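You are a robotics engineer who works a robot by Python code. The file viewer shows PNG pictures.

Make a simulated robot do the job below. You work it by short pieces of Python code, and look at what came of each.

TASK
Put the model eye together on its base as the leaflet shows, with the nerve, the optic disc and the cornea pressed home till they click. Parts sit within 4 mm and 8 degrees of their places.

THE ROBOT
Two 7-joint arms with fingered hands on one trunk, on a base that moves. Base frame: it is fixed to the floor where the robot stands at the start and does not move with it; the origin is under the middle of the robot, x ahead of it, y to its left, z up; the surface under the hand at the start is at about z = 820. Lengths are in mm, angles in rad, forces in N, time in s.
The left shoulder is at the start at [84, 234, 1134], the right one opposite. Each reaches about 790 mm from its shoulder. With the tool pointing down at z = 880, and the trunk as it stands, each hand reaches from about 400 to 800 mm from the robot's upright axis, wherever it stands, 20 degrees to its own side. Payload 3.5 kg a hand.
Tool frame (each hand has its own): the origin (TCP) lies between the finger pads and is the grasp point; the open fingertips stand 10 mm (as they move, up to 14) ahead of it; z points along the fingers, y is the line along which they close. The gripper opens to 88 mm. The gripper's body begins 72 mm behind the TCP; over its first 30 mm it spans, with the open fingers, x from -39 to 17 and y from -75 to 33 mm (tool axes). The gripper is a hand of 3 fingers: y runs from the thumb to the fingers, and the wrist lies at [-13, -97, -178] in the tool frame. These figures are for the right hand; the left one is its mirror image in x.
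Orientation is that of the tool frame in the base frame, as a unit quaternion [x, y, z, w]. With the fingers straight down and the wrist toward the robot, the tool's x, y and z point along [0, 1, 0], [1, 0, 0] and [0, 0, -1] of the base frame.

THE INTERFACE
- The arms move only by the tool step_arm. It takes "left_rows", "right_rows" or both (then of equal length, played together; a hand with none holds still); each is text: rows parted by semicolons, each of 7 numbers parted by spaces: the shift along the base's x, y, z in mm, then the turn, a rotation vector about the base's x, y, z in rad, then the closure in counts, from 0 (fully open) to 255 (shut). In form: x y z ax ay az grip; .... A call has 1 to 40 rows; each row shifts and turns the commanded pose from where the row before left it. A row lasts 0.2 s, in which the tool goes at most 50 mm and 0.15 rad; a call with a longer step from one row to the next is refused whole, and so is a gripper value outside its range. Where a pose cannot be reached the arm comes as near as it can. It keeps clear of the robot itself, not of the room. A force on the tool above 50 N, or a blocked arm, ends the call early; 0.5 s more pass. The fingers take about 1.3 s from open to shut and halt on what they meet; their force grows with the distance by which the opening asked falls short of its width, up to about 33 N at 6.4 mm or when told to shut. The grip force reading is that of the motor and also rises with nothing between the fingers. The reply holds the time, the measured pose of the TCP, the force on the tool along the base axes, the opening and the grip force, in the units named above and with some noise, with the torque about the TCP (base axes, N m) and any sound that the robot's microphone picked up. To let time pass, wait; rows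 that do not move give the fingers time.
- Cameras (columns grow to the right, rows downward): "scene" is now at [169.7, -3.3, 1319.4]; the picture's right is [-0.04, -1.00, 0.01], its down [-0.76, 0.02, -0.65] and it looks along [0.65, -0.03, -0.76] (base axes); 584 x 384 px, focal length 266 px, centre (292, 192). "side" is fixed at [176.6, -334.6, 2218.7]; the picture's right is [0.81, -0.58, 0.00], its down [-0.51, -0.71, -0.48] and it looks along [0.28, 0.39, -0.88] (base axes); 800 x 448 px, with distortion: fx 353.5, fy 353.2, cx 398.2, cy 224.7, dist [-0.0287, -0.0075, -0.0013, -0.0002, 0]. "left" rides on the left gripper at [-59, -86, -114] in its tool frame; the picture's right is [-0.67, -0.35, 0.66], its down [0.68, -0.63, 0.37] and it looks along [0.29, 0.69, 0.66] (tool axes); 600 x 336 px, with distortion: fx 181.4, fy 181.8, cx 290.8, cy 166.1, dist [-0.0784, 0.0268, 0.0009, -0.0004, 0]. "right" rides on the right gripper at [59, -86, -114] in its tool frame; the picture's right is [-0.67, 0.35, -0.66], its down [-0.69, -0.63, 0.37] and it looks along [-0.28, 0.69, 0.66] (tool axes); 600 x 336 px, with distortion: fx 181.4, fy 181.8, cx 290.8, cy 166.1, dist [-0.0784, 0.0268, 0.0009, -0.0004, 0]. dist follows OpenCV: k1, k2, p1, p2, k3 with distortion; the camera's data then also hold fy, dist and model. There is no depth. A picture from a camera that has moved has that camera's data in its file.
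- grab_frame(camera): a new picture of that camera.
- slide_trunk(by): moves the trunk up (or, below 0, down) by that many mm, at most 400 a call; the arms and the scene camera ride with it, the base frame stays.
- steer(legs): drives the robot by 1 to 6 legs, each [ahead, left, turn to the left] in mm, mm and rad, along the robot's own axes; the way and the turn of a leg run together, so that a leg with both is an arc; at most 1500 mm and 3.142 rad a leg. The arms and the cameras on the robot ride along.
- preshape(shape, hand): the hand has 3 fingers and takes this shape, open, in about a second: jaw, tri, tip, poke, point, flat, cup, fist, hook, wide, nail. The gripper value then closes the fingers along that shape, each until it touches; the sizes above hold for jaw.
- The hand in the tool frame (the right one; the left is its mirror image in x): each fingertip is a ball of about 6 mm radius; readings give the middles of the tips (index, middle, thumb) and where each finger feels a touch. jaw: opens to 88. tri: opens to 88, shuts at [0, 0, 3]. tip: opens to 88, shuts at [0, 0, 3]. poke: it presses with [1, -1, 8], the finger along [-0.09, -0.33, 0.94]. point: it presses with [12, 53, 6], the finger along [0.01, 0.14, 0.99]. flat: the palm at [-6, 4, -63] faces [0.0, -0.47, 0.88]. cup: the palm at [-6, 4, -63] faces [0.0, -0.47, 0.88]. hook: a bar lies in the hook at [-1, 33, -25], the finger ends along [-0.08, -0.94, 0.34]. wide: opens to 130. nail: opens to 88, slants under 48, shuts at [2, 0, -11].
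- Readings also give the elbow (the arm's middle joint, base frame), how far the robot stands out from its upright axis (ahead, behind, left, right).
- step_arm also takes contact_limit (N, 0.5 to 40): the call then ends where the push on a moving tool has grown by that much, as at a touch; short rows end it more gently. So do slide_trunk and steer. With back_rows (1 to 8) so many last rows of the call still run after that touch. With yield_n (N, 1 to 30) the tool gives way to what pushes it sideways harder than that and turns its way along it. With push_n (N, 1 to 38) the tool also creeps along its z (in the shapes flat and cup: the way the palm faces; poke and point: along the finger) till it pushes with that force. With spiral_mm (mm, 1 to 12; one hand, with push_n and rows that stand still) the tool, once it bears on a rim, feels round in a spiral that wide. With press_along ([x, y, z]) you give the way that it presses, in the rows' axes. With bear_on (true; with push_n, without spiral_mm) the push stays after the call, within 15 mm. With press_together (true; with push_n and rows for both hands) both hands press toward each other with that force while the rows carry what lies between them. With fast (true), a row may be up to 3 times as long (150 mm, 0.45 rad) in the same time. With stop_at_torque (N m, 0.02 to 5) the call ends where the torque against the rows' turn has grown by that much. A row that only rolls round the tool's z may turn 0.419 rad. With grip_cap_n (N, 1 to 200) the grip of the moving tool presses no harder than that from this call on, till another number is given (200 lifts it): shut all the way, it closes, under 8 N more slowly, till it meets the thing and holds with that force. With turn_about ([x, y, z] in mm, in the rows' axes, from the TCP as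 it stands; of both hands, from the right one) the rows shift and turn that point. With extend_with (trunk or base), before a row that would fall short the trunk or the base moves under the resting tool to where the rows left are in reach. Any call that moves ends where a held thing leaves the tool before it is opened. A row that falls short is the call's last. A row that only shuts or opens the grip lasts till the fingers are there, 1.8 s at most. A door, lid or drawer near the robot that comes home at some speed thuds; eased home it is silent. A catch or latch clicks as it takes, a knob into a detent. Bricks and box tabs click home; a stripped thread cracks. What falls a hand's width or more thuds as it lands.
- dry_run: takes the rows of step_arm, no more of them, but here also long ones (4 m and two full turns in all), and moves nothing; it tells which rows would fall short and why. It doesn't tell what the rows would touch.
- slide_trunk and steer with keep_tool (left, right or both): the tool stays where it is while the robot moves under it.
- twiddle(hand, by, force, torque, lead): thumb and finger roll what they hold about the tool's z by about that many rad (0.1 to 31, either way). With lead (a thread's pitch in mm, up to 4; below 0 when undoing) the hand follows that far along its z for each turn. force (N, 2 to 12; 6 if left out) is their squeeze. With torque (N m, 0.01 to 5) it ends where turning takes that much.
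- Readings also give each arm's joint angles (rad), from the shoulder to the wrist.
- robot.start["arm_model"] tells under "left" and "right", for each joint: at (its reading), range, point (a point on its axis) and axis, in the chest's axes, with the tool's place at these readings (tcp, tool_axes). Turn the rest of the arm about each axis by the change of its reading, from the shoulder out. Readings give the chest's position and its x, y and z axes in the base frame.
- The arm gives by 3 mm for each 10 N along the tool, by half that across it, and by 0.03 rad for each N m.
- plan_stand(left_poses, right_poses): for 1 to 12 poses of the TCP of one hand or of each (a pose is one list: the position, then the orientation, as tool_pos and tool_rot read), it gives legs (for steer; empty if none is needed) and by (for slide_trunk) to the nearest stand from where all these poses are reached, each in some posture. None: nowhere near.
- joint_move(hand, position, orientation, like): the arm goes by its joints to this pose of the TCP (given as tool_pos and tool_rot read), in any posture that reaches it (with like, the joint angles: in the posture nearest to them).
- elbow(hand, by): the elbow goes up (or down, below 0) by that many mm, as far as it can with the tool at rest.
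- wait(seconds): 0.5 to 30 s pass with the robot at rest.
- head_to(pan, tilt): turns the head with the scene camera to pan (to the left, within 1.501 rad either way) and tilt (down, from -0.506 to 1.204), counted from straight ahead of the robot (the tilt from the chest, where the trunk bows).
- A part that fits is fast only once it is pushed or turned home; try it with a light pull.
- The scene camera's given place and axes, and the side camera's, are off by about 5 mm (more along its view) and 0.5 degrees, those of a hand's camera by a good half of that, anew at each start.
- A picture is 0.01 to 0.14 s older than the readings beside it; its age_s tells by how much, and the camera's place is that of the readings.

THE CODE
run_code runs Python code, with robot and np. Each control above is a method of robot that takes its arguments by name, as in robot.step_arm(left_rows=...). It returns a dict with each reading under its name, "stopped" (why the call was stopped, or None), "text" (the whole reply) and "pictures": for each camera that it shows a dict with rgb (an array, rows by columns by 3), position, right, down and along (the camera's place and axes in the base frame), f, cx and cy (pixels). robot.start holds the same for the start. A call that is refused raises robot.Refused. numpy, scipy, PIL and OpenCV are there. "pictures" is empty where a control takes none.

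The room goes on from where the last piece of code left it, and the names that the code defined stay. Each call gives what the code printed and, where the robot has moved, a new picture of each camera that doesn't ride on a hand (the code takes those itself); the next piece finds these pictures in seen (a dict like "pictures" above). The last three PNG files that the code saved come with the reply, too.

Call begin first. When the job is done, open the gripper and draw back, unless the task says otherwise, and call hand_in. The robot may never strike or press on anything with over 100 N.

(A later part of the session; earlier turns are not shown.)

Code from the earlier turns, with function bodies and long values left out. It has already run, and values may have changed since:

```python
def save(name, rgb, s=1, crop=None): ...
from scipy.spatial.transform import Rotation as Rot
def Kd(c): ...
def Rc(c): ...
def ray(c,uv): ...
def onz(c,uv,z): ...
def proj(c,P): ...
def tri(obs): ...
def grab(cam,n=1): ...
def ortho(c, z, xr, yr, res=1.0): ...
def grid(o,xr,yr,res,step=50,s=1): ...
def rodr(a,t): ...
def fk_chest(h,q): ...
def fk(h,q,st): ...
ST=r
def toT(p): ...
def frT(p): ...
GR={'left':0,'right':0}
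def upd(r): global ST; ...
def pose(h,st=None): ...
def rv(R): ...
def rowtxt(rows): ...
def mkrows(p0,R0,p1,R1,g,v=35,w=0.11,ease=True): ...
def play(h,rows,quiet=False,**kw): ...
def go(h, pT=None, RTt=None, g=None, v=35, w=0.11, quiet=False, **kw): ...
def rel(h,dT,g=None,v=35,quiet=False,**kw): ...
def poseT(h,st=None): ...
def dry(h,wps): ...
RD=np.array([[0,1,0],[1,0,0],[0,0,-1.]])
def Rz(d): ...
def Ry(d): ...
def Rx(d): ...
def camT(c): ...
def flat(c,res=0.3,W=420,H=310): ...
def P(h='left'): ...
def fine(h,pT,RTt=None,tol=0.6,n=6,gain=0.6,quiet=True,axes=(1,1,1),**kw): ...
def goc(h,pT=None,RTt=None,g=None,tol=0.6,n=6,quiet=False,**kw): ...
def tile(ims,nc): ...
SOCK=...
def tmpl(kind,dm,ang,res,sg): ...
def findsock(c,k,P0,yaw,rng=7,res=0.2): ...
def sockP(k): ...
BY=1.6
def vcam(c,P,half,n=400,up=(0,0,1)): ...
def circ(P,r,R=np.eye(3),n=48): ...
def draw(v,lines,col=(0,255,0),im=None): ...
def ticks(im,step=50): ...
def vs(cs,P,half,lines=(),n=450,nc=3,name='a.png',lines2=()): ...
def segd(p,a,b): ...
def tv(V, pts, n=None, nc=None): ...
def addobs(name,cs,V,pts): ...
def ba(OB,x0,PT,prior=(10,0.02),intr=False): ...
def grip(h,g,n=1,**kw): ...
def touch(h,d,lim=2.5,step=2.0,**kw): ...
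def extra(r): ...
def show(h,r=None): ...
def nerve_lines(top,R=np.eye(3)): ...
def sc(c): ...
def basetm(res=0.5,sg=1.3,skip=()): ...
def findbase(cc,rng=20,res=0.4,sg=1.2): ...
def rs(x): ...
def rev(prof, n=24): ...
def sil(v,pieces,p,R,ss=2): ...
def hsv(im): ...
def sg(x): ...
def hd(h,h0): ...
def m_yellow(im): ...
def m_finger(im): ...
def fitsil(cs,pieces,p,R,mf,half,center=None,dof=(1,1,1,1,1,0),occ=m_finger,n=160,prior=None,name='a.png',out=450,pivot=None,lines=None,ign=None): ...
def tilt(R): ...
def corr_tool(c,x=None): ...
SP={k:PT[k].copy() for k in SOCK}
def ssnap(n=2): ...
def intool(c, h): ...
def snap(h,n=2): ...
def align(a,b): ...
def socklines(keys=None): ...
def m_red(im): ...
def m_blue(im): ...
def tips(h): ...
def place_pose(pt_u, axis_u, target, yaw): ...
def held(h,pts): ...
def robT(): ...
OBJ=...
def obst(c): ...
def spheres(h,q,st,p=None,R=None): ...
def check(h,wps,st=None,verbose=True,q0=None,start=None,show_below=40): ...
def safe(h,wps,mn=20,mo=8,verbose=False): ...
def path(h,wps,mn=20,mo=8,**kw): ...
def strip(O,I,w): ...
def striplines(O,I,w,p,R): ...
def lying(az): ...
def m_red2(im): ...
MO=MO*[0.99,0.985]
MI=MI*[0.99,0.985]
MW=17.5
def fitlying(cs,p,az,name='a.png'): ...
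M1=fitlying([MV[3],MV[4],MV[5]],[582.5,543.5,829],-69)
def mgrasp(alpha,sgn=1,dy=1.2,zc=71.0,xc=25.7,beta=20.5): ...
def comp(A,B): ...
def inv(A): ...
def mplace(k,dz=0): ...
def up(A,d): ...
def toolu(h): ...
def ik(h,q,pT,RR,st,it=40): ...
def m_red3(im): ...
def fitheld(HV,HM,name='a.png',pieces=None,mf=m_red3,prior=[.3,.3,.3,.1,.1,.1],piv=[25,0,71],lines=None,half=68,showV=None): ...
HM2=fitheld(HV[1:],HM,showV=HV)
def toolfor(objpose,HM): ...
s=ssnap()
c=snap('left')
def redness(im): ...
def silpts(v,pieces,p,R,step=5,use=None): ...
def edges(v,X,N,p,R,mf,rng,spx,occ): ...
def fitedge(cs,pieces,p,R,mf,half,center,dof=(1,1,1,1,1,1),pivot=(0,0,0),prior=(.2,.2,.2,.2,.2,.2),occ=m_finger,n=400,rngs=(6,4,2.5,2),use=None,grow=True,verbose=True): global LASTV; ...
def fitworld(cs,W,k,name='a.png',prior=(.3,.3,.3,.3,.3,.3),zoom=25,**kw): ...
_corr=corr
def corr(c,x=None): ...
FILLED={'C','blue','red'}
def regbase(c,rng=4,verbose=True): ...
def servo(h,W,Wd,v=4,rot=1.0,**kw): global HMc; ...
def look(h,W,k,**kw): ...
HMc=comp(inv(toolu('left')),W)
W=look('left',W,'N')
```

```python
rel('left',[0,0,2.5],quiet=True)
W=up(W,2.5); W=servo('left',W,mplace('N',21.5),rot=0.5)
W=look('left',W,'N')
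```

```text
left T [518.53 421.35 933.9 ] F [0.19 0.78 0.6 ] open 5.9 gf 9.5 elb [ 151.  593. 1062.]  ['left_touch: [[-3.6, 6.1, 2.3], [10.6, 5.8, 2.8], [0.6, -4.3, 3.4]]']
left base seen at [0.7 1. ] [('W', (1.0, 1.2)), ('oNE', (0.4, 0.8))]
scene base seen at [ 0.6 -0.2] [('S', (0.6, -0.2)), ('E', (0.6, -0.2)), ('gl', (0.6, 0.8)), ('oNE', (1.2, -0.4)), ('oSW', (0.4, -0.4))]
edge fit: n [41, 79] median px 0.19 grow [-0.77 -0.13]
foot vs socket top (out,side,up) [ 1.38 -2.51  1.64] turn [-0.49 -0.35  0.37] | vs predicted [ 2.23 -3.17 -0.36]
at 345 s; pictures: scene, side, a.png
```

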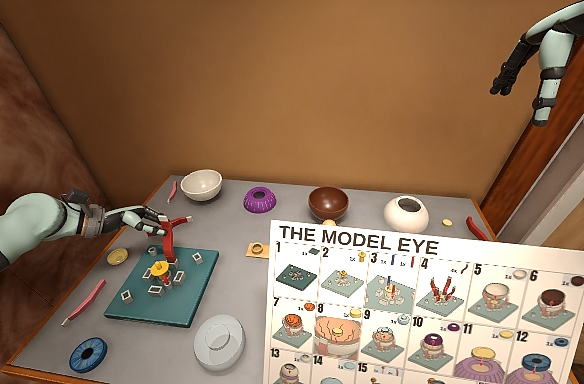

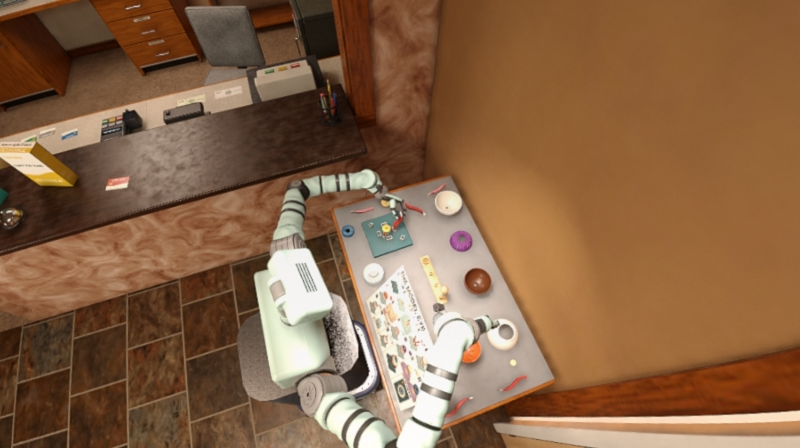

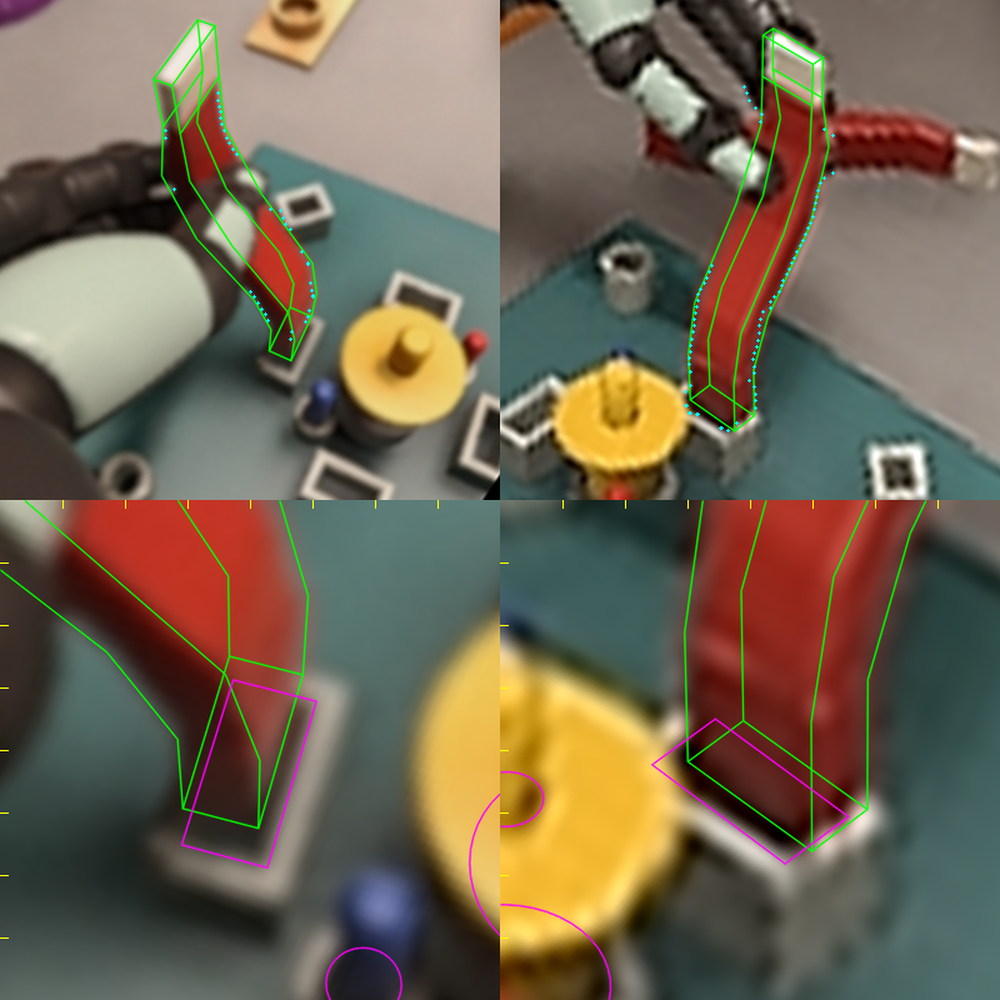

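```python
import io,contextlib
def qlook(h,W,k,fit=None,**kw):
    with contextlib.redirect_stdout(io.StringIO()):
        c=regbase(snap(h,1)); s=regbase(ssnap(1)); W=(fit or fitworld)([c,s],W,k,**kw)
    print('  foot',(W[0]-SP[k]),'tool',poseT(h)[0],'F',toT(ST[h+'_contact_force']))
    return W
def nudge(h,d):
    return play(h,[list(frT(d))+[0,0,0,GR[h]],[0]*6+[GR[h]],[0]*6+[GR[h]]],quiet=True)
def center(h,W,k,zt,tol=0.9,n=5,gain=0.65,fit=None):
    for i in range(n):
        e=SP[k]+[0,0,zt]-W[0]
        if np.linalg.norm(e[:2])<tol: return W,True
        d=e*[gain,gain,0.5]; nudge(h,d); W=qlook(h,(W[0]+d,W[1]),k,fit)
    return W,np.linalg.norm((SP[k]-W[0])[:2])<tol*1.5
W,ok=center('left',W,'N',1.5)
if ok:
    HMc=comp(inv(toolu('left')),W)
    touch('left',[0,0,-7],lim=2.5,step=1.75); W=qlook('left',comp(toolu('left'),HMc),'N')
```

```text
foot [ 0.36 -0.15  1.12] tool [516.73 423.21 932.5 ] F [ 0.17  0.47 -0.1 ]
left T [518.11 422.79 925.9 ] F [-0.08  0.29  0.6 ] open 5.9 gf 10.7 elb [ 151.  594. 1059.]  ['left_touch: [[-4.0, 5.7, 3.5], [9.8, 5.8, 2.7], [0.0, -3.8, 3.1]]']
  foot [-0.11  0.71 -5.66] tool [518.11 422.79 925.9 ] F [-0.08  0.29  0.6 ]
at 347 s; pictures: scene, side, a.png
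```

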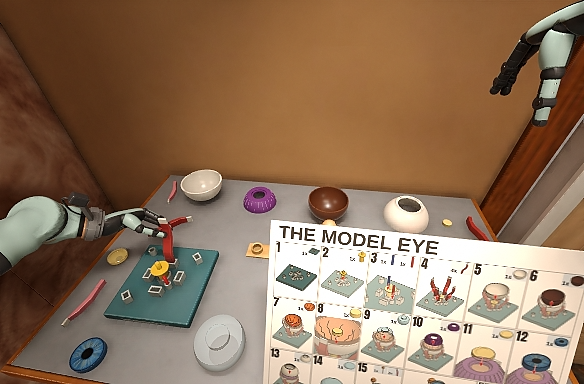

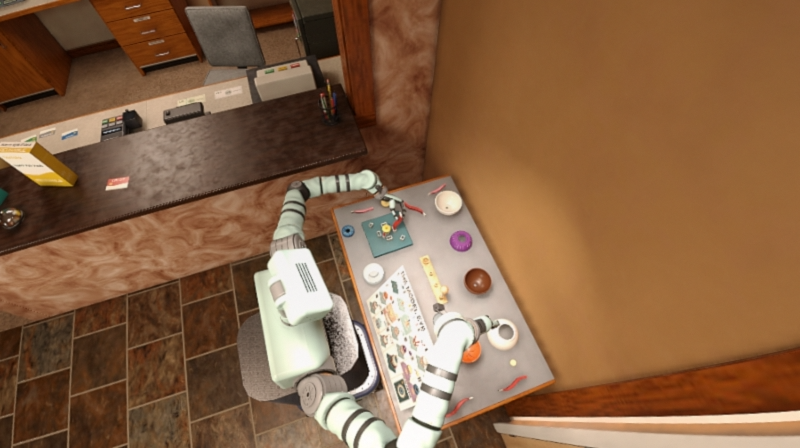

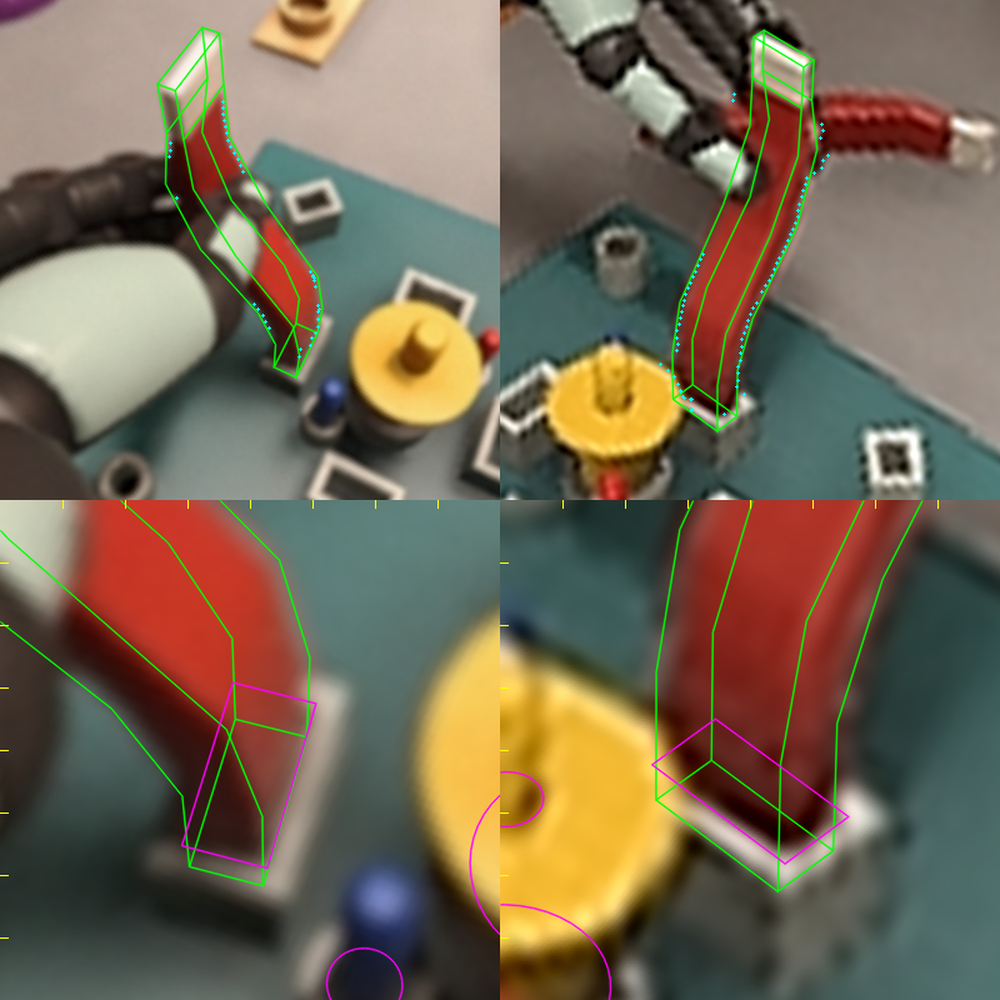

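```python
touch('left',[0,0,-18],lim=4,step=1.5); W=comp(toolu('left'),HMc); print(W[0]-SP['N'])
if W[0][2]-SP['N'][2]<-16:
    grip('left',175,n=2); show('left')
    p,R=poseT('left'); go('left',p-R[:,2]*45,R,v=8)
    W=look('left',mplace('N'),'N')
```

```text
left T [517.33 422.97 913.  ] F [0.28 0.81 0.4 ] open 5.6 gf 9.9 elb [ 148.  588. 1049.] STOP stopped in row 12 (left hand): the force on the tool changed by as much as was asked; the commanded pose now lies on the row's line, as far along as t ['left_touch: [[-5.2, 4.8, 2.4], [10.3, 5.5, 2.7], [0.6, -4.8, 2.8]]']
[  0.95  -0.39 -18.38]
left T [517.13 422.92 912.9 ] F [ 0.18 -0.26 -0.2 ] open 24.9 gf 0.1 elb [ 148.  588. 1049.]  ['left_mean force: [0.04, -0.01, 0.31]', 'right_mean force: [-0.12, 0.03, 0.11]']
left T [521.34 463.87 931.4 ] F [0.58 0.17 0.7 ] open 24.9 gf 0.0 elb [ 154.  590. 1048.]  
left base seen at [0.4 1.4] [('W', (0.8, 1.6)), ('oNE', (-0.0, 1.2))]
scene base seen at [ 0.6 -0.2] [('S', (0.6, -0.2)), ('E', (0.4, -0.2)), ('gl', (0.6, 0.6)), ('oNE', (1.2, -0.2)), ('oSW', (0.4, -0.2))]
edge fit: n [57, 65] median px 0.13 grow [-0.77 -0.69]
foot vs socket top (out,side,up) [  0.14   0.42 -17.3 ] turn [ 0.09  1.49 -0.15] | vs predicted [0.14 0.42 2.4 ]
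at 354 s; pictures: scene, side, a.png
```

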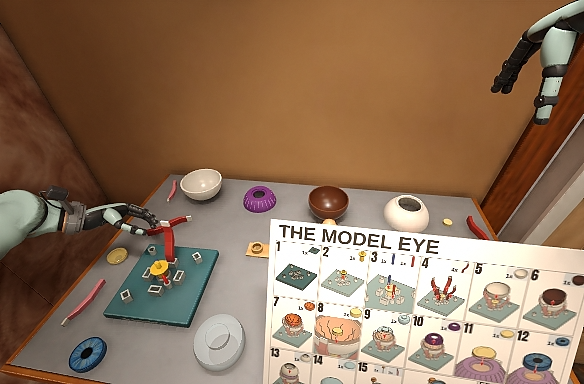

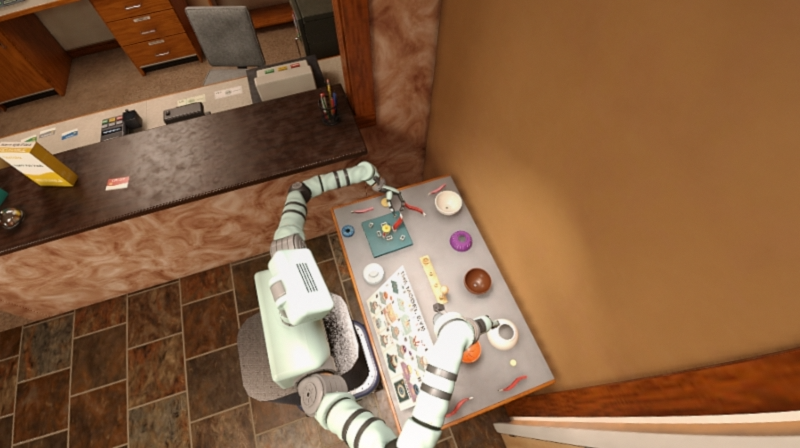

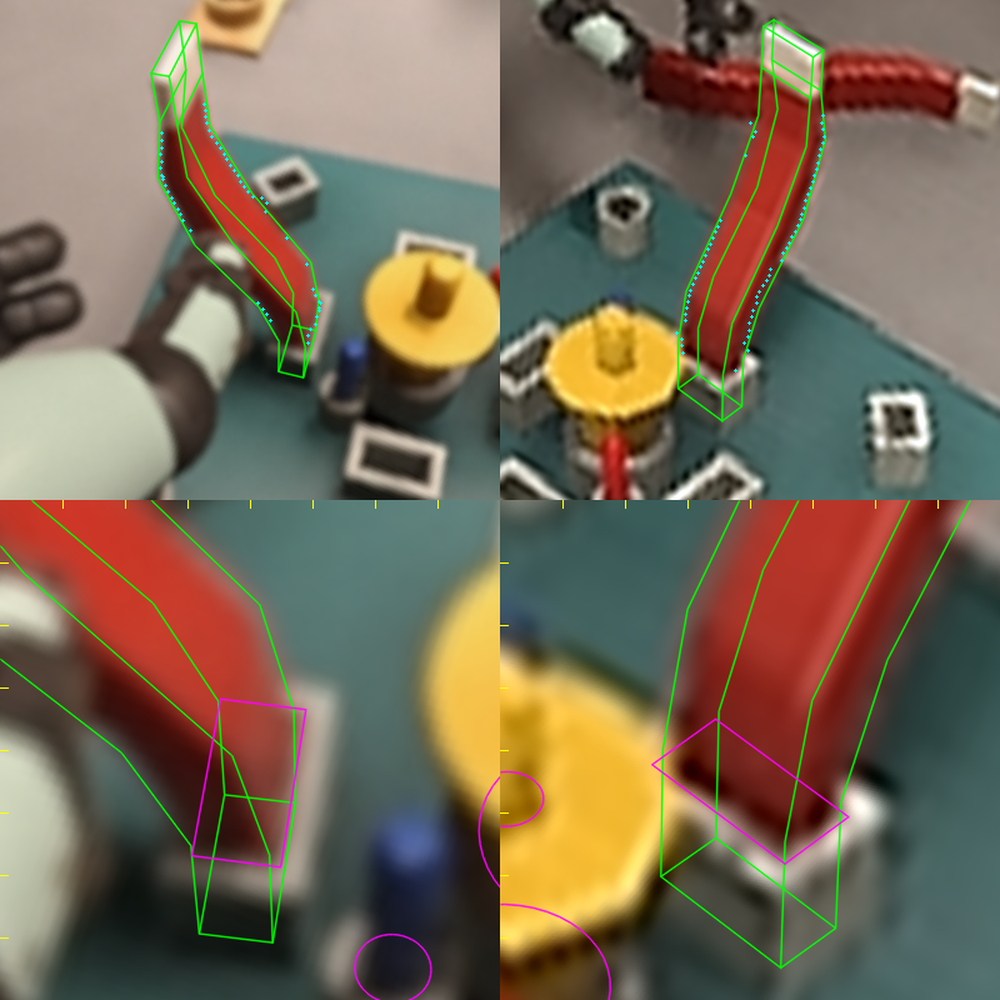

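```python
WN=W
GT=(np.array([30.0,0,89.5]),None)
def topgrasp(W,yaw_extra=0,zc=89.5,xc=29.8):
    P_=W[0]+W[1]@[xc,0,zc]; az=np.degrees(np.arctan2(W[1][1,0],W[1][0,0]))+yaw_extra; R=Rz(az)@RD
    return P_-R@[-0.4,-0.3,3],R
tg=topgrasp(WN)
OBJ['mN']=[521,419.5,11,957]
rel('left',[0,0,70],v=20,quiet=True)
path('left',[up(tg,110)]); upd(robot.preshape(shape='tip',hand='left')); GR['left']=0; grip('left',175,n=2)
SKIP={'mN'}
pe=comp(comp(mplace('E'),inv(mplace('N'))),tg)
check('left',[up(tg,40),tg,up(tg,50),up(pe,50),pe])
path('left',[up(tg,40)]); fine('left',*up(tg,40),n=2); W=look('left',WN,'N')
```

```text
[ 523.  420. 1044.] ik 0.000 {'counter': (17, 'wrist')} elb [ 194.  592. 1163.] q [ 0.89  1.54 -0.45  2.01  1.73 -1.54  1.21]
Traceback (most recent call last):
  File "code74", line 10, in <module>
    path('left',[up(tg,110)]); upd(robot.preshape(shape='tip',hand='left')); GR['left']=0; grip('left',175,n=2)
    ~~~~^^^^^^^^^^^^^^^^^^^^^
  File "code58", line 42, in path
    assert safe(h,wps,mn,mo),'unsafe'
           ~~~~^^^^^^^^^^^^^
AssertionError: unsafe
at 355 s; pictures: scene, side
```

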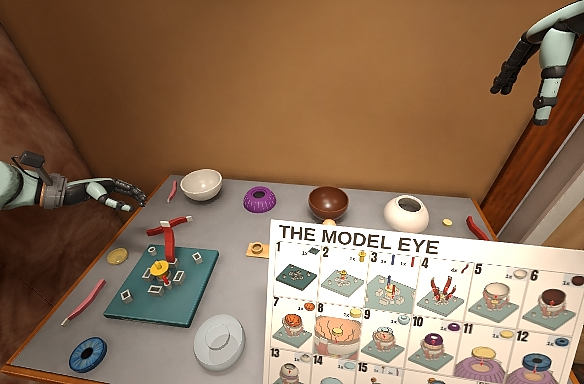

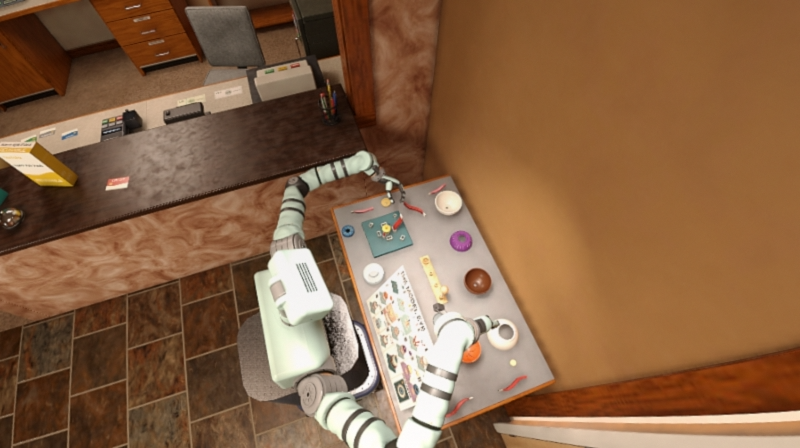

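```python
rel('left',[0,-45,5],v=15)
path('left',[up(tg,110)]); upd(robot.preshape(shape='tip',hand='left')); GR['left']=0; grip('left',175,n=2)
SKIP={'mN'}
pe=comp(comp(mplace('E'),inv(mplace('N'))),tg)
check('left',[up(tg,40),tg,up(tg,50),up(pe,50),pe])
path('left',[up(tg,40)]); fine('left',*up(tg,40),n=2); W=look('left',WN,'N')
```

```text
left T [ 521.45  417.1  1007.1 ] F [-0.64 -0.29 -0.5 ] open 24.9 gf 0.1 elb [ 152.  602. 1084.]  
left T [ 522.1   421.98 1044.5 ] F [ 0.5 -1.  -0.2] open 24.9 gf 0.1 elb [ 192.  594. 1167.]  
[523. 420. 974.] ik 0.000 {} elb [ 188.  594. 1134.] q [ 0.73  1.49 -0.49  2.03  1.51 -1.39  1.21]
[523. 420. 934.] ik 0.001 {'counter': (38, 'upper'), 'nerve': (35, 'finger')} elb [ 187.  593. 1113.] q [ 0.66  1.43 -0.51  2.03  1.39 -1.32  1.21]
[523. 420. 984.] ik 0.000 {} elb [ 189.  594. 1139.] q [ 0.75  1.5  -0.48  2.03  1.54 -1.4   1.21]
[458. 350. 984.] ik 0.000 {'counter': (38, 'upper')} elb [ 219.  578. 1099.] q [ 0.78  1.31 -0.4   1.83  2.5  -1.71 -0.41]
[458. 350. 934.] ik 0.002 {'nerve': (36, 'finger')} elb [ 212.  575. 1070.] q [ 0.68  1.25 -0.4   1.82  2.39 -1.65 -0.49]
left T [523.46 416.65 973.8 ] F [0.33 0.3  0.5 ] open 25.0 gf 0.0 elb [ 185.  597. 1137.]  
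left base seen at [-0.3 -0.4] [('E', (-0.6, -0.2)), ('oNE', (-0.0, -0.6))]
scene base seen at [ 0.4 -0.2] [('S', (0.4, -0.4)), ('E', (0.4, -0.2)), ('gl', (1.0, 0.8)), ('oNE', (1.0, -0.4)), ('oSW', (0.4, -0.2))]
edge fit: n [71, 72] median px 0.12 grow [-0.69 -0.67]
foot vs socket top (out,side,up) [  1.99   1.59 -16.91] turn [ 1.73 -0.27  0.15] | vs predicted [1.85 1.17 0.39]
at 365 s; pictures: scene, side, a.png
```

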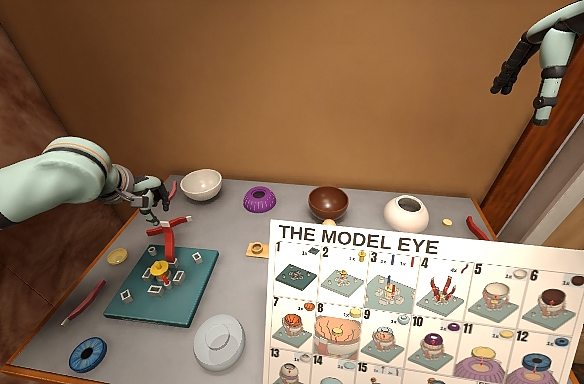

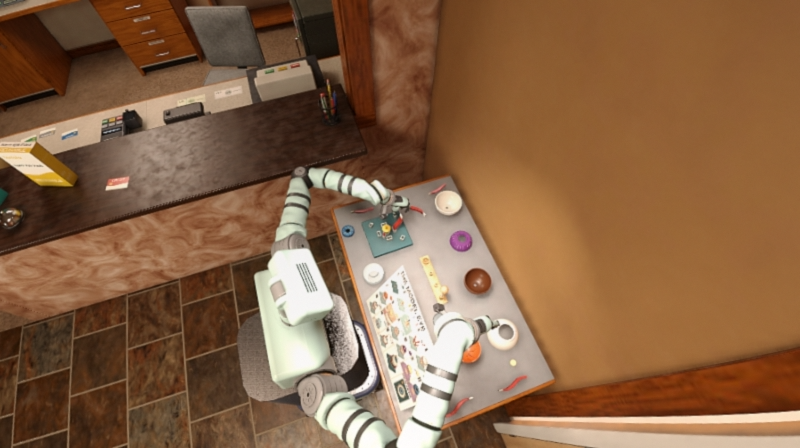

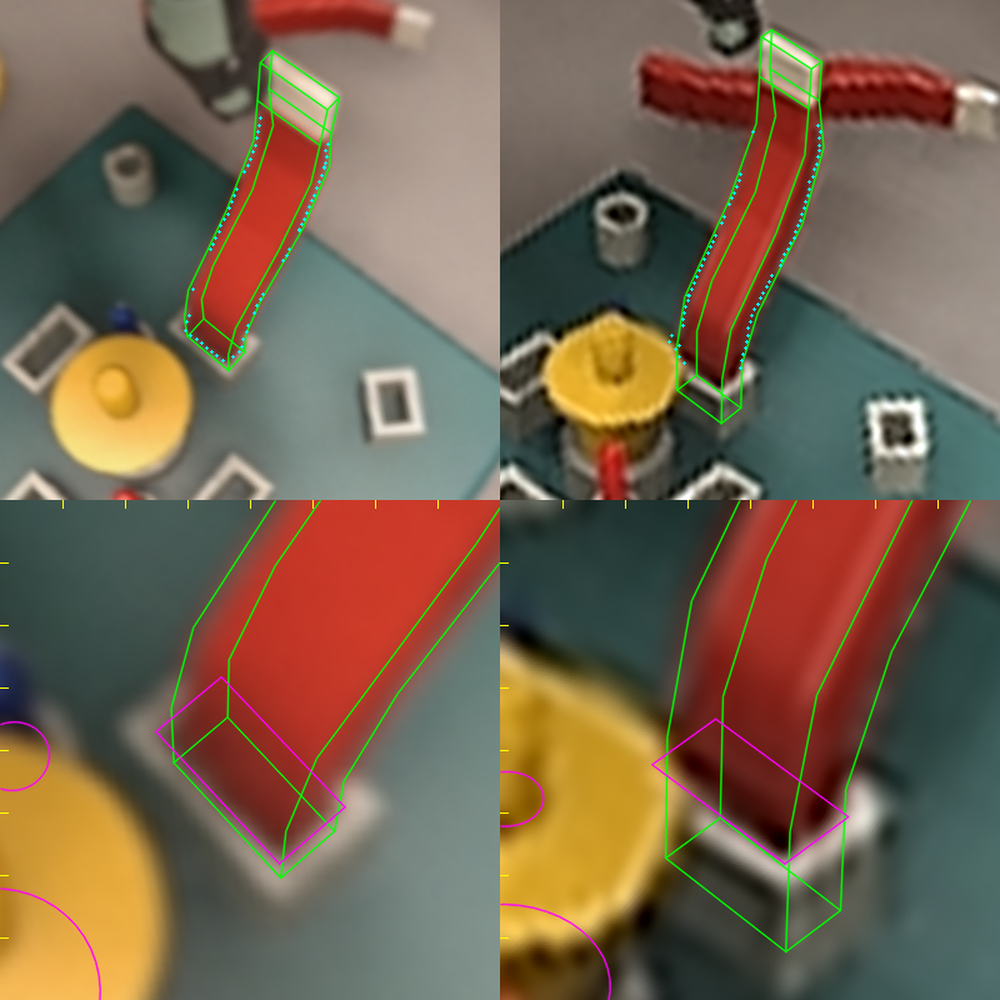

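```python
go('left',*tg,v=6,contact_limit=2.5); fine('left',*tg,n=2,tol=1.0); print(poseT('left')[0]-tg[0])
grip('left',255,grip_cap_n=7.5); show('left'); print(ST['left_fingertips'])
HMc=comp(inv(toolu('left')),WN)
W=look('left',WN,'N')
```

```text
left T [521.12 420.34 933.5 ] F [ 0.62  0.39 -0.5 ] open 25.0 gf 0.1 elb [ 187.  592. 1115.]  
[-0.34 -0.67  0.6 ]
left T [522.55 419.4  934.8 ] F [-0.03  0.1  -0.3 ] open 0.3 gf 7.2 elb [ 187.  591. 1114.]  ['left_mean force: [0.15, 0.06, 0.25]', 'left_touch: [[-0.9, 1.8, 3.3], -, [0.4, -3.8, 3.4]]', 'right_mean force: [0.15, -0.21, 0.04]']
[[-1.0, 3.9, 4.6], [8.2, -2.2, -41.2], [0.5, -8.7, 3.1]]
left base seen at [0.2 0.2] [('E', (-0.4, 0.2)), ('gl', (0.2, 0.6)), ('oNE', (0.2, -0.4))]
scene base seen at [ 0.6 -0.4] [('S', (0.6, -0.4)), ('E', (0.4, -0.4)), ('gl', (1.0, 0.8)), ('oNE', (1.2, -0.4)), ('oSW', (0.4, -0.4))]
edge fit: n [80, 72] median px 0.13 grow [-0.62 -0.71]
foot vs socket top (out,side,up) [  2.73   2.03 -16.82] turn [ 3.16 -2.88  0.32] | vs predicted [2.59 1.61 0.48]
at 369 s; pictures: scene, side, a.png
```

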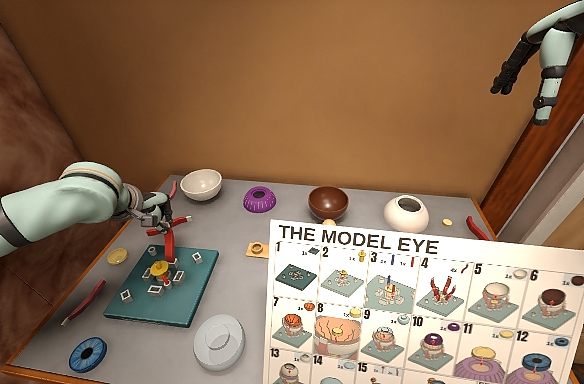

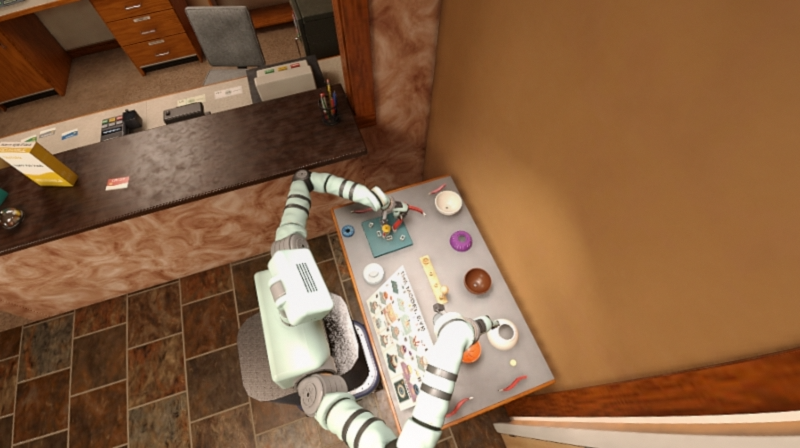

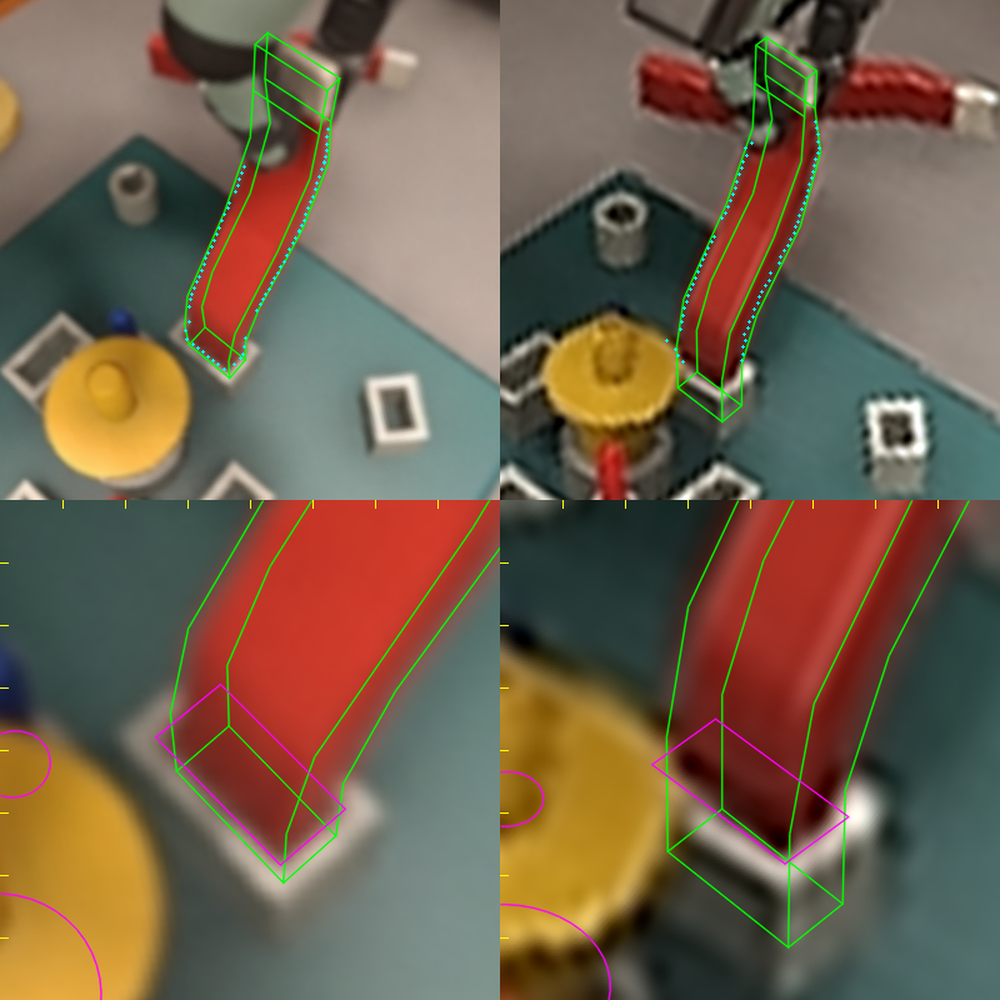

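```python
HMc=comp(inv(toolu('left')),up(mplace('N'),2))
rel('left',[0,0,26],v=3,contact_limit=5)
assert not ST['stopped']
rel('left',[5,0,30],v=10,quiet=True); OBJ.pop('mN'); SKIP=set()
te=toolfor(mplace('E',34),HMc)
path('left',[(np.array([510,355,995.]),Rz(-45)@RD),up(te,25),te],v=15,w=0.08); fine('left',*te,n=1,tol=1.5)
W=look('left',comp(toolu('left'),HMc),'E',rngs=(9,6,4,2.5,2))
```

```text
left T [522.99 420.37 959.8 ] F [ 0.56 -0.15  0.1 ] open 0.2 gf 7.7 elb [ 187.  595. 1126.]  ['left_touch: [[-1.2, 1.5, 3.9], -, [-1.1, -4.2, 2.8]]']
left T [457.75 349.15 967.9 ] F [0.16 0.15 0.1 ] open 0.2 gf 7.8 elb [ 215.  578. 1083.]  ['left_touch: [[-2.3, 2.6, 3.6], -, [-2.0, -4.8, 2.5]]']
left base seen at [1.5 1. ] [('S', (1.4, 1.2)), ('oNE', (1.6, 0.8))]
scene base seen at [ 0.6 -0.2] [('S', (0.6, -0.2)), ('E', (0.2, -0.4)), ('gl', (1.6, 0.4)), ('oNE', (1.2, -0.4)), ('oSW', (0.4, -0.2))]
edge fit: n [80, 58] median px 0.18 grow [-0.77 -0.17]
foot vs socket top (out,side,up) [-4.9  -1.83 15.2 ] turn [0.17 4.58 0.48] | vs predicted [-4.49 -2.25  0.73]
at 380 s; pictures: scene, side, a.png
```

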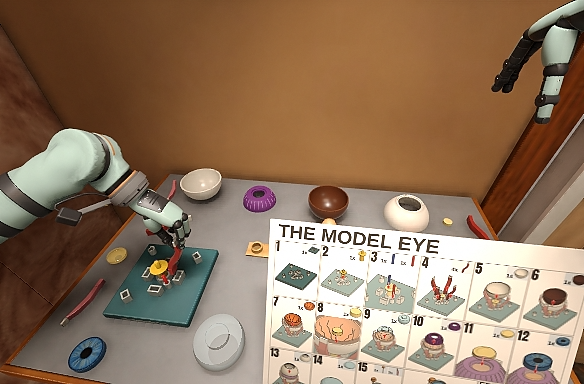

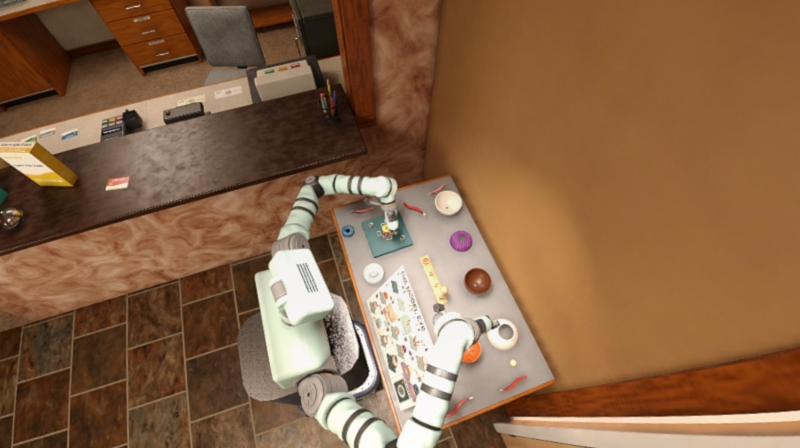

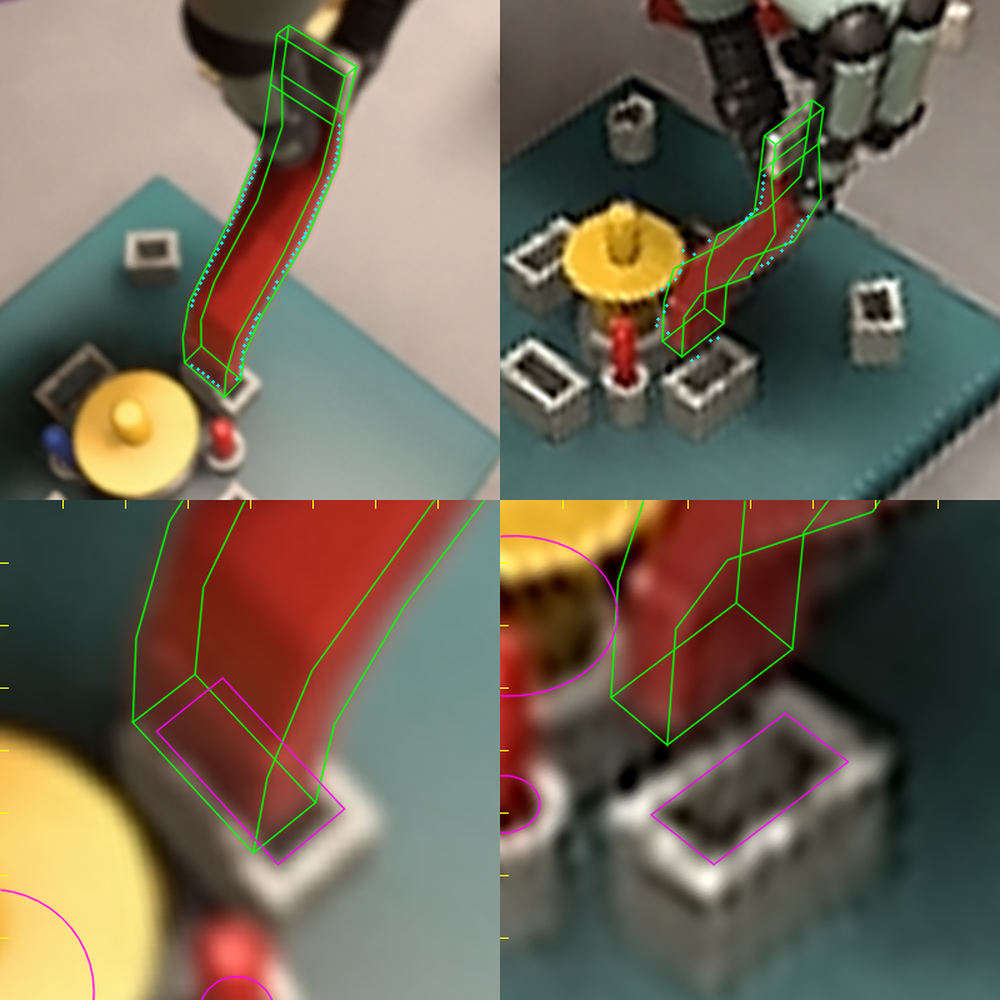

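```python
W=servo('left',W,mplace('E',25))
W=look('left',W,'E')
```

```text
left T [459.29 353.46 958.6 ] F [ 0.27 -0.55 -0.9 ] open 0.2 gf 7.0 elb [ 209.  580. 1076.]  ['left_touch: [[-2.0, 2.4, 4.4], -, [-0.6, -4.0, 3.2]]']
left base seen at [0.8 0.8] [('S', (0.6, 1.0)), ('oNE', (1.0, 0.6))]
scene base seen at [ 0.9 -0.3] [('S', (0.6, -0.2)), ('gl', (1.4, 0.4)), ('oNE', (1.2, -0.4)), ('oSW', (0.4, -0.4))]
edge fit: n [70, 60] median px 0.15 grow [-0.84 -0.04]
foot vs socket top (out,side,up) [-1.01  0.34  5.  ] turn [ 0.24  0.02 -0.52] | vs predicted [-0.47  0.5   0.7 ]
at 381 s; pictures: scene, side, a.png
```

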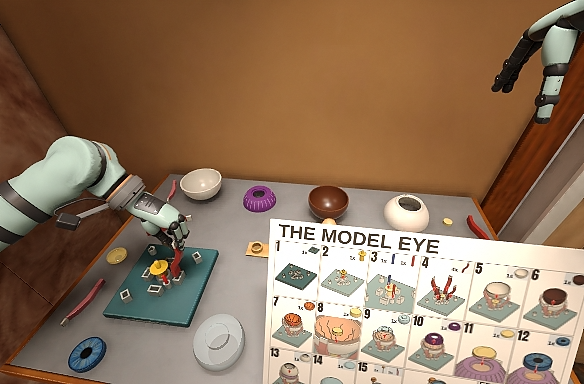

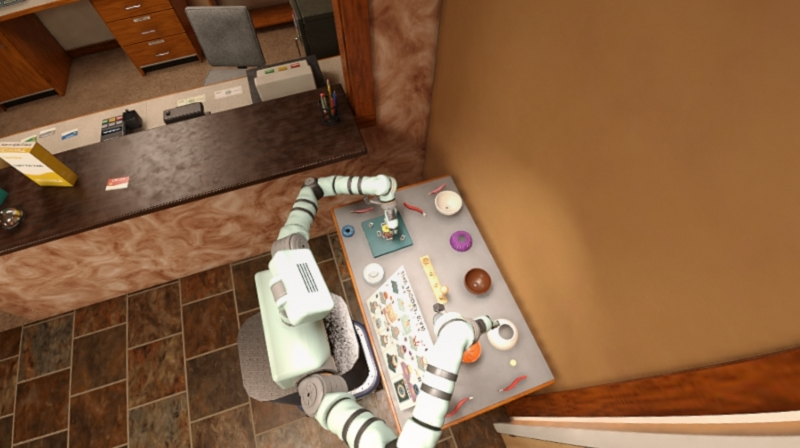

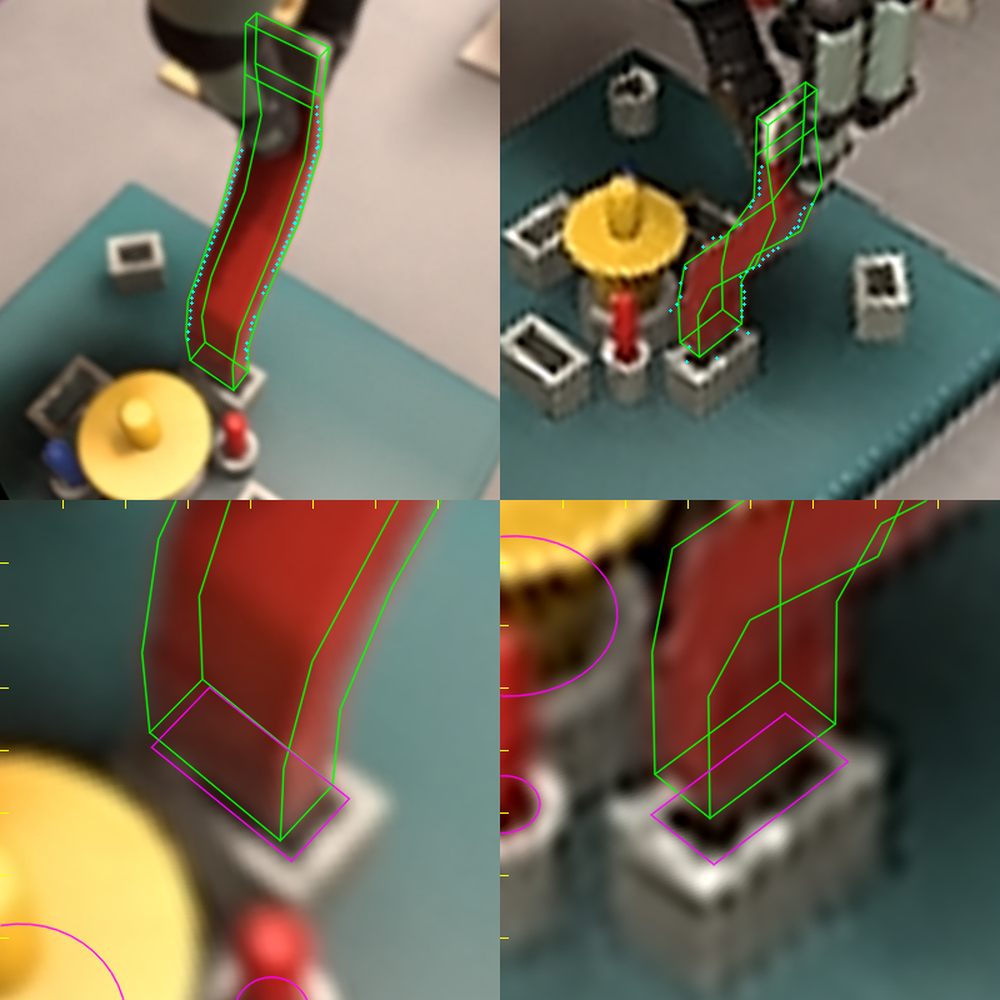

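```python
def insert(h,W,k,fit=None,tries=3,depth=18,lim=2.2):
    global HMc
    for t in range(tries):
        d=(SP[k]+[0,0,2.0]-W[0])*[0.7,0.7,1]; nudge(h,d); W=qlook(h,(W[0]+d,W[1]),k,fit)
        W,ok=center(h,W,k,2.0,fit=fit)
        if not ok: return W,False
        HMc=comp(inv(toolu(h)),W)
        r=touch(h,[0,0,-8],lim=lim,step=2.0); W=comp(toolu(h),HMc); dz=W[0][2]-SP[k][2]
        if dz<-3.5:
            if not r['stopped']: touch(h,[0,0,-18],lim=4,step=2.0)
            W=comp(toolu(h),HMc); print('depth',W[0][2]-SP[k][2]); return W,W[0][2]-SP[k][2]<-(depth-2.5)
        print('rim',dz); nudge(h,np.array([0,0,3.])); W=qlook(h,up(W,3),k,fit)
    return W,False
W,ok=insert('left',W,'E'); print(ok)
W=look('left',W,'E')
```

```text
foot [1.05 0.25 0.87] tool [458.65 352.44 955.2 ] F [ 0.03 -0.1  -0.4 ]
  foot [-0.2   0.54  1.05] tool [457.36 352.58 955.2 ] F [-0.18  0.26 -0.6 ]
left T [458.64 352.85 948.3 ] F [-0.49  0.59  0.2 ] open 0.2 gf 7.6 elb [ 207.  576. 1063.]  ['left_touch: [[-0.8, 3.0, 4.8], -, [-1.2, -4.0, 2.5]]']
left T [456.8  350.22 933.1 ] F [ 0.08 -1.33  2.3 ] open 0.3 gf 7.7 elb [ 208.  573. 1056.] STOP stopped in row 9 (left hand): the force on the tool changed by as much as was asked; the commanded pose now lies on the row's line, as far along as th ['left_touch: [[-0.9, 3.7, 3.6], -, [0.4, -3.5, 3.2]]']
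depth -21.046201366083665
True
left base seen at [1.7 0.1] [('S', (1.6, 0.2)), ('oNE', (1.8, 0.0))]
scene base seen at [ 0.5 -0.2] [('S', (0.6, -0.2)), ('gl', (0.4, 0.8)), ('oNE', (1.2, -0.2)), ('oSW', (0.4, -0.2))]
edge fit: n [65, 14] median px 0.11 grow [-0.92 -0.09]
foot vs socket top (out,side,up) [  3.26   1.73 -19.59] turn [ 1.7  -2.76 -2.08] | vs predicted [1.47 2.6  1.45]
at 387 s; pictures: scene, side, a.png
```

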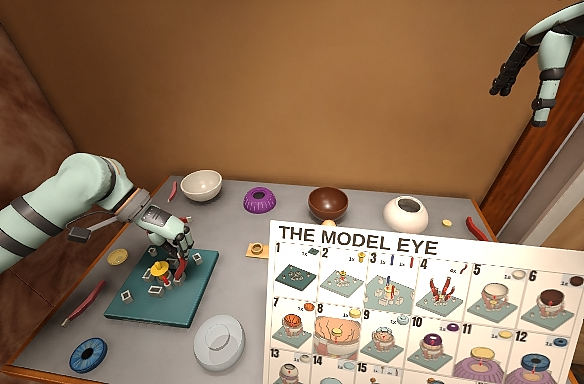

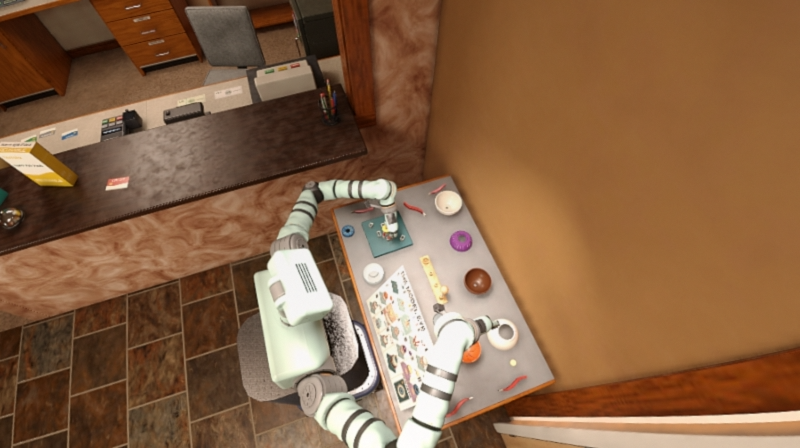

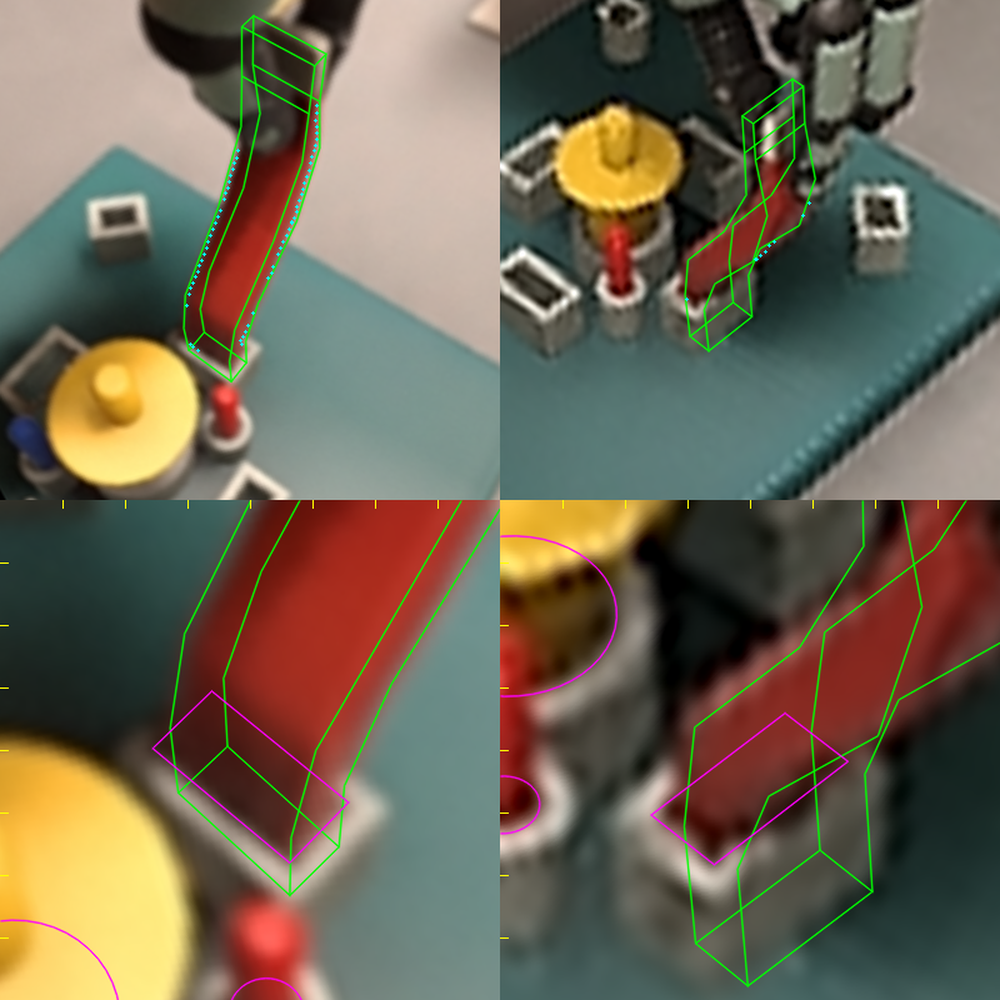

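```python
grip('left',175,n=2); show('left'); rel('left',[0,0,50],v=10,quiet=True)
FILLED.add('E'); OBJ['mE']=[457.5,352,11,957]
rel('left',[0,0,30],quiet=True)
upd(robot.preshape(shape='jaw',hand='left')); GR['left']=0; grip('left',170,n=2)
pk=comp(M1,mgrasp(25,dy=1.7)); print(pk[0])
path('left',[(np.array([580,440,1020.]),pk[1]),up(pk,110),up(pk,30)]); fine('left',*up(pk,30),n=2,tol=1)
c0=snap('left')
vs([c0],pk[0],70,striplines(MO,MI,MW,*M1),n=500); check('left',[pk])
```

```text
left T [456.75 351.46 933.5 ] F [-0.15  0.16  0.3 ] open 28.4 gf 0.0 elb [ 208.  573. 1056.]  ['left_mean force: [0.05, -0.37, 0.62]', 'right_mean force: [0.13, 0.12, -0.14]']
[633.9  485.37 832.9 ]
left T [632.33 486.63 862.1 ] F [ 0.2   0.37 -0.2 ] open 30.7 gf 0.1 elb [ 334.  477. 1083.]  
[634. 485. 833.] ik 0.002 {'wbowl': (19, 'knuckle'), 'ftable': (1, 'finger')} elb [ 338.  465. 1069.] q [ 1.2   0.86 -1.14  1.07  1.19 -1.79  1.69]
at 403 s; pictures: scene, side, a.png
```

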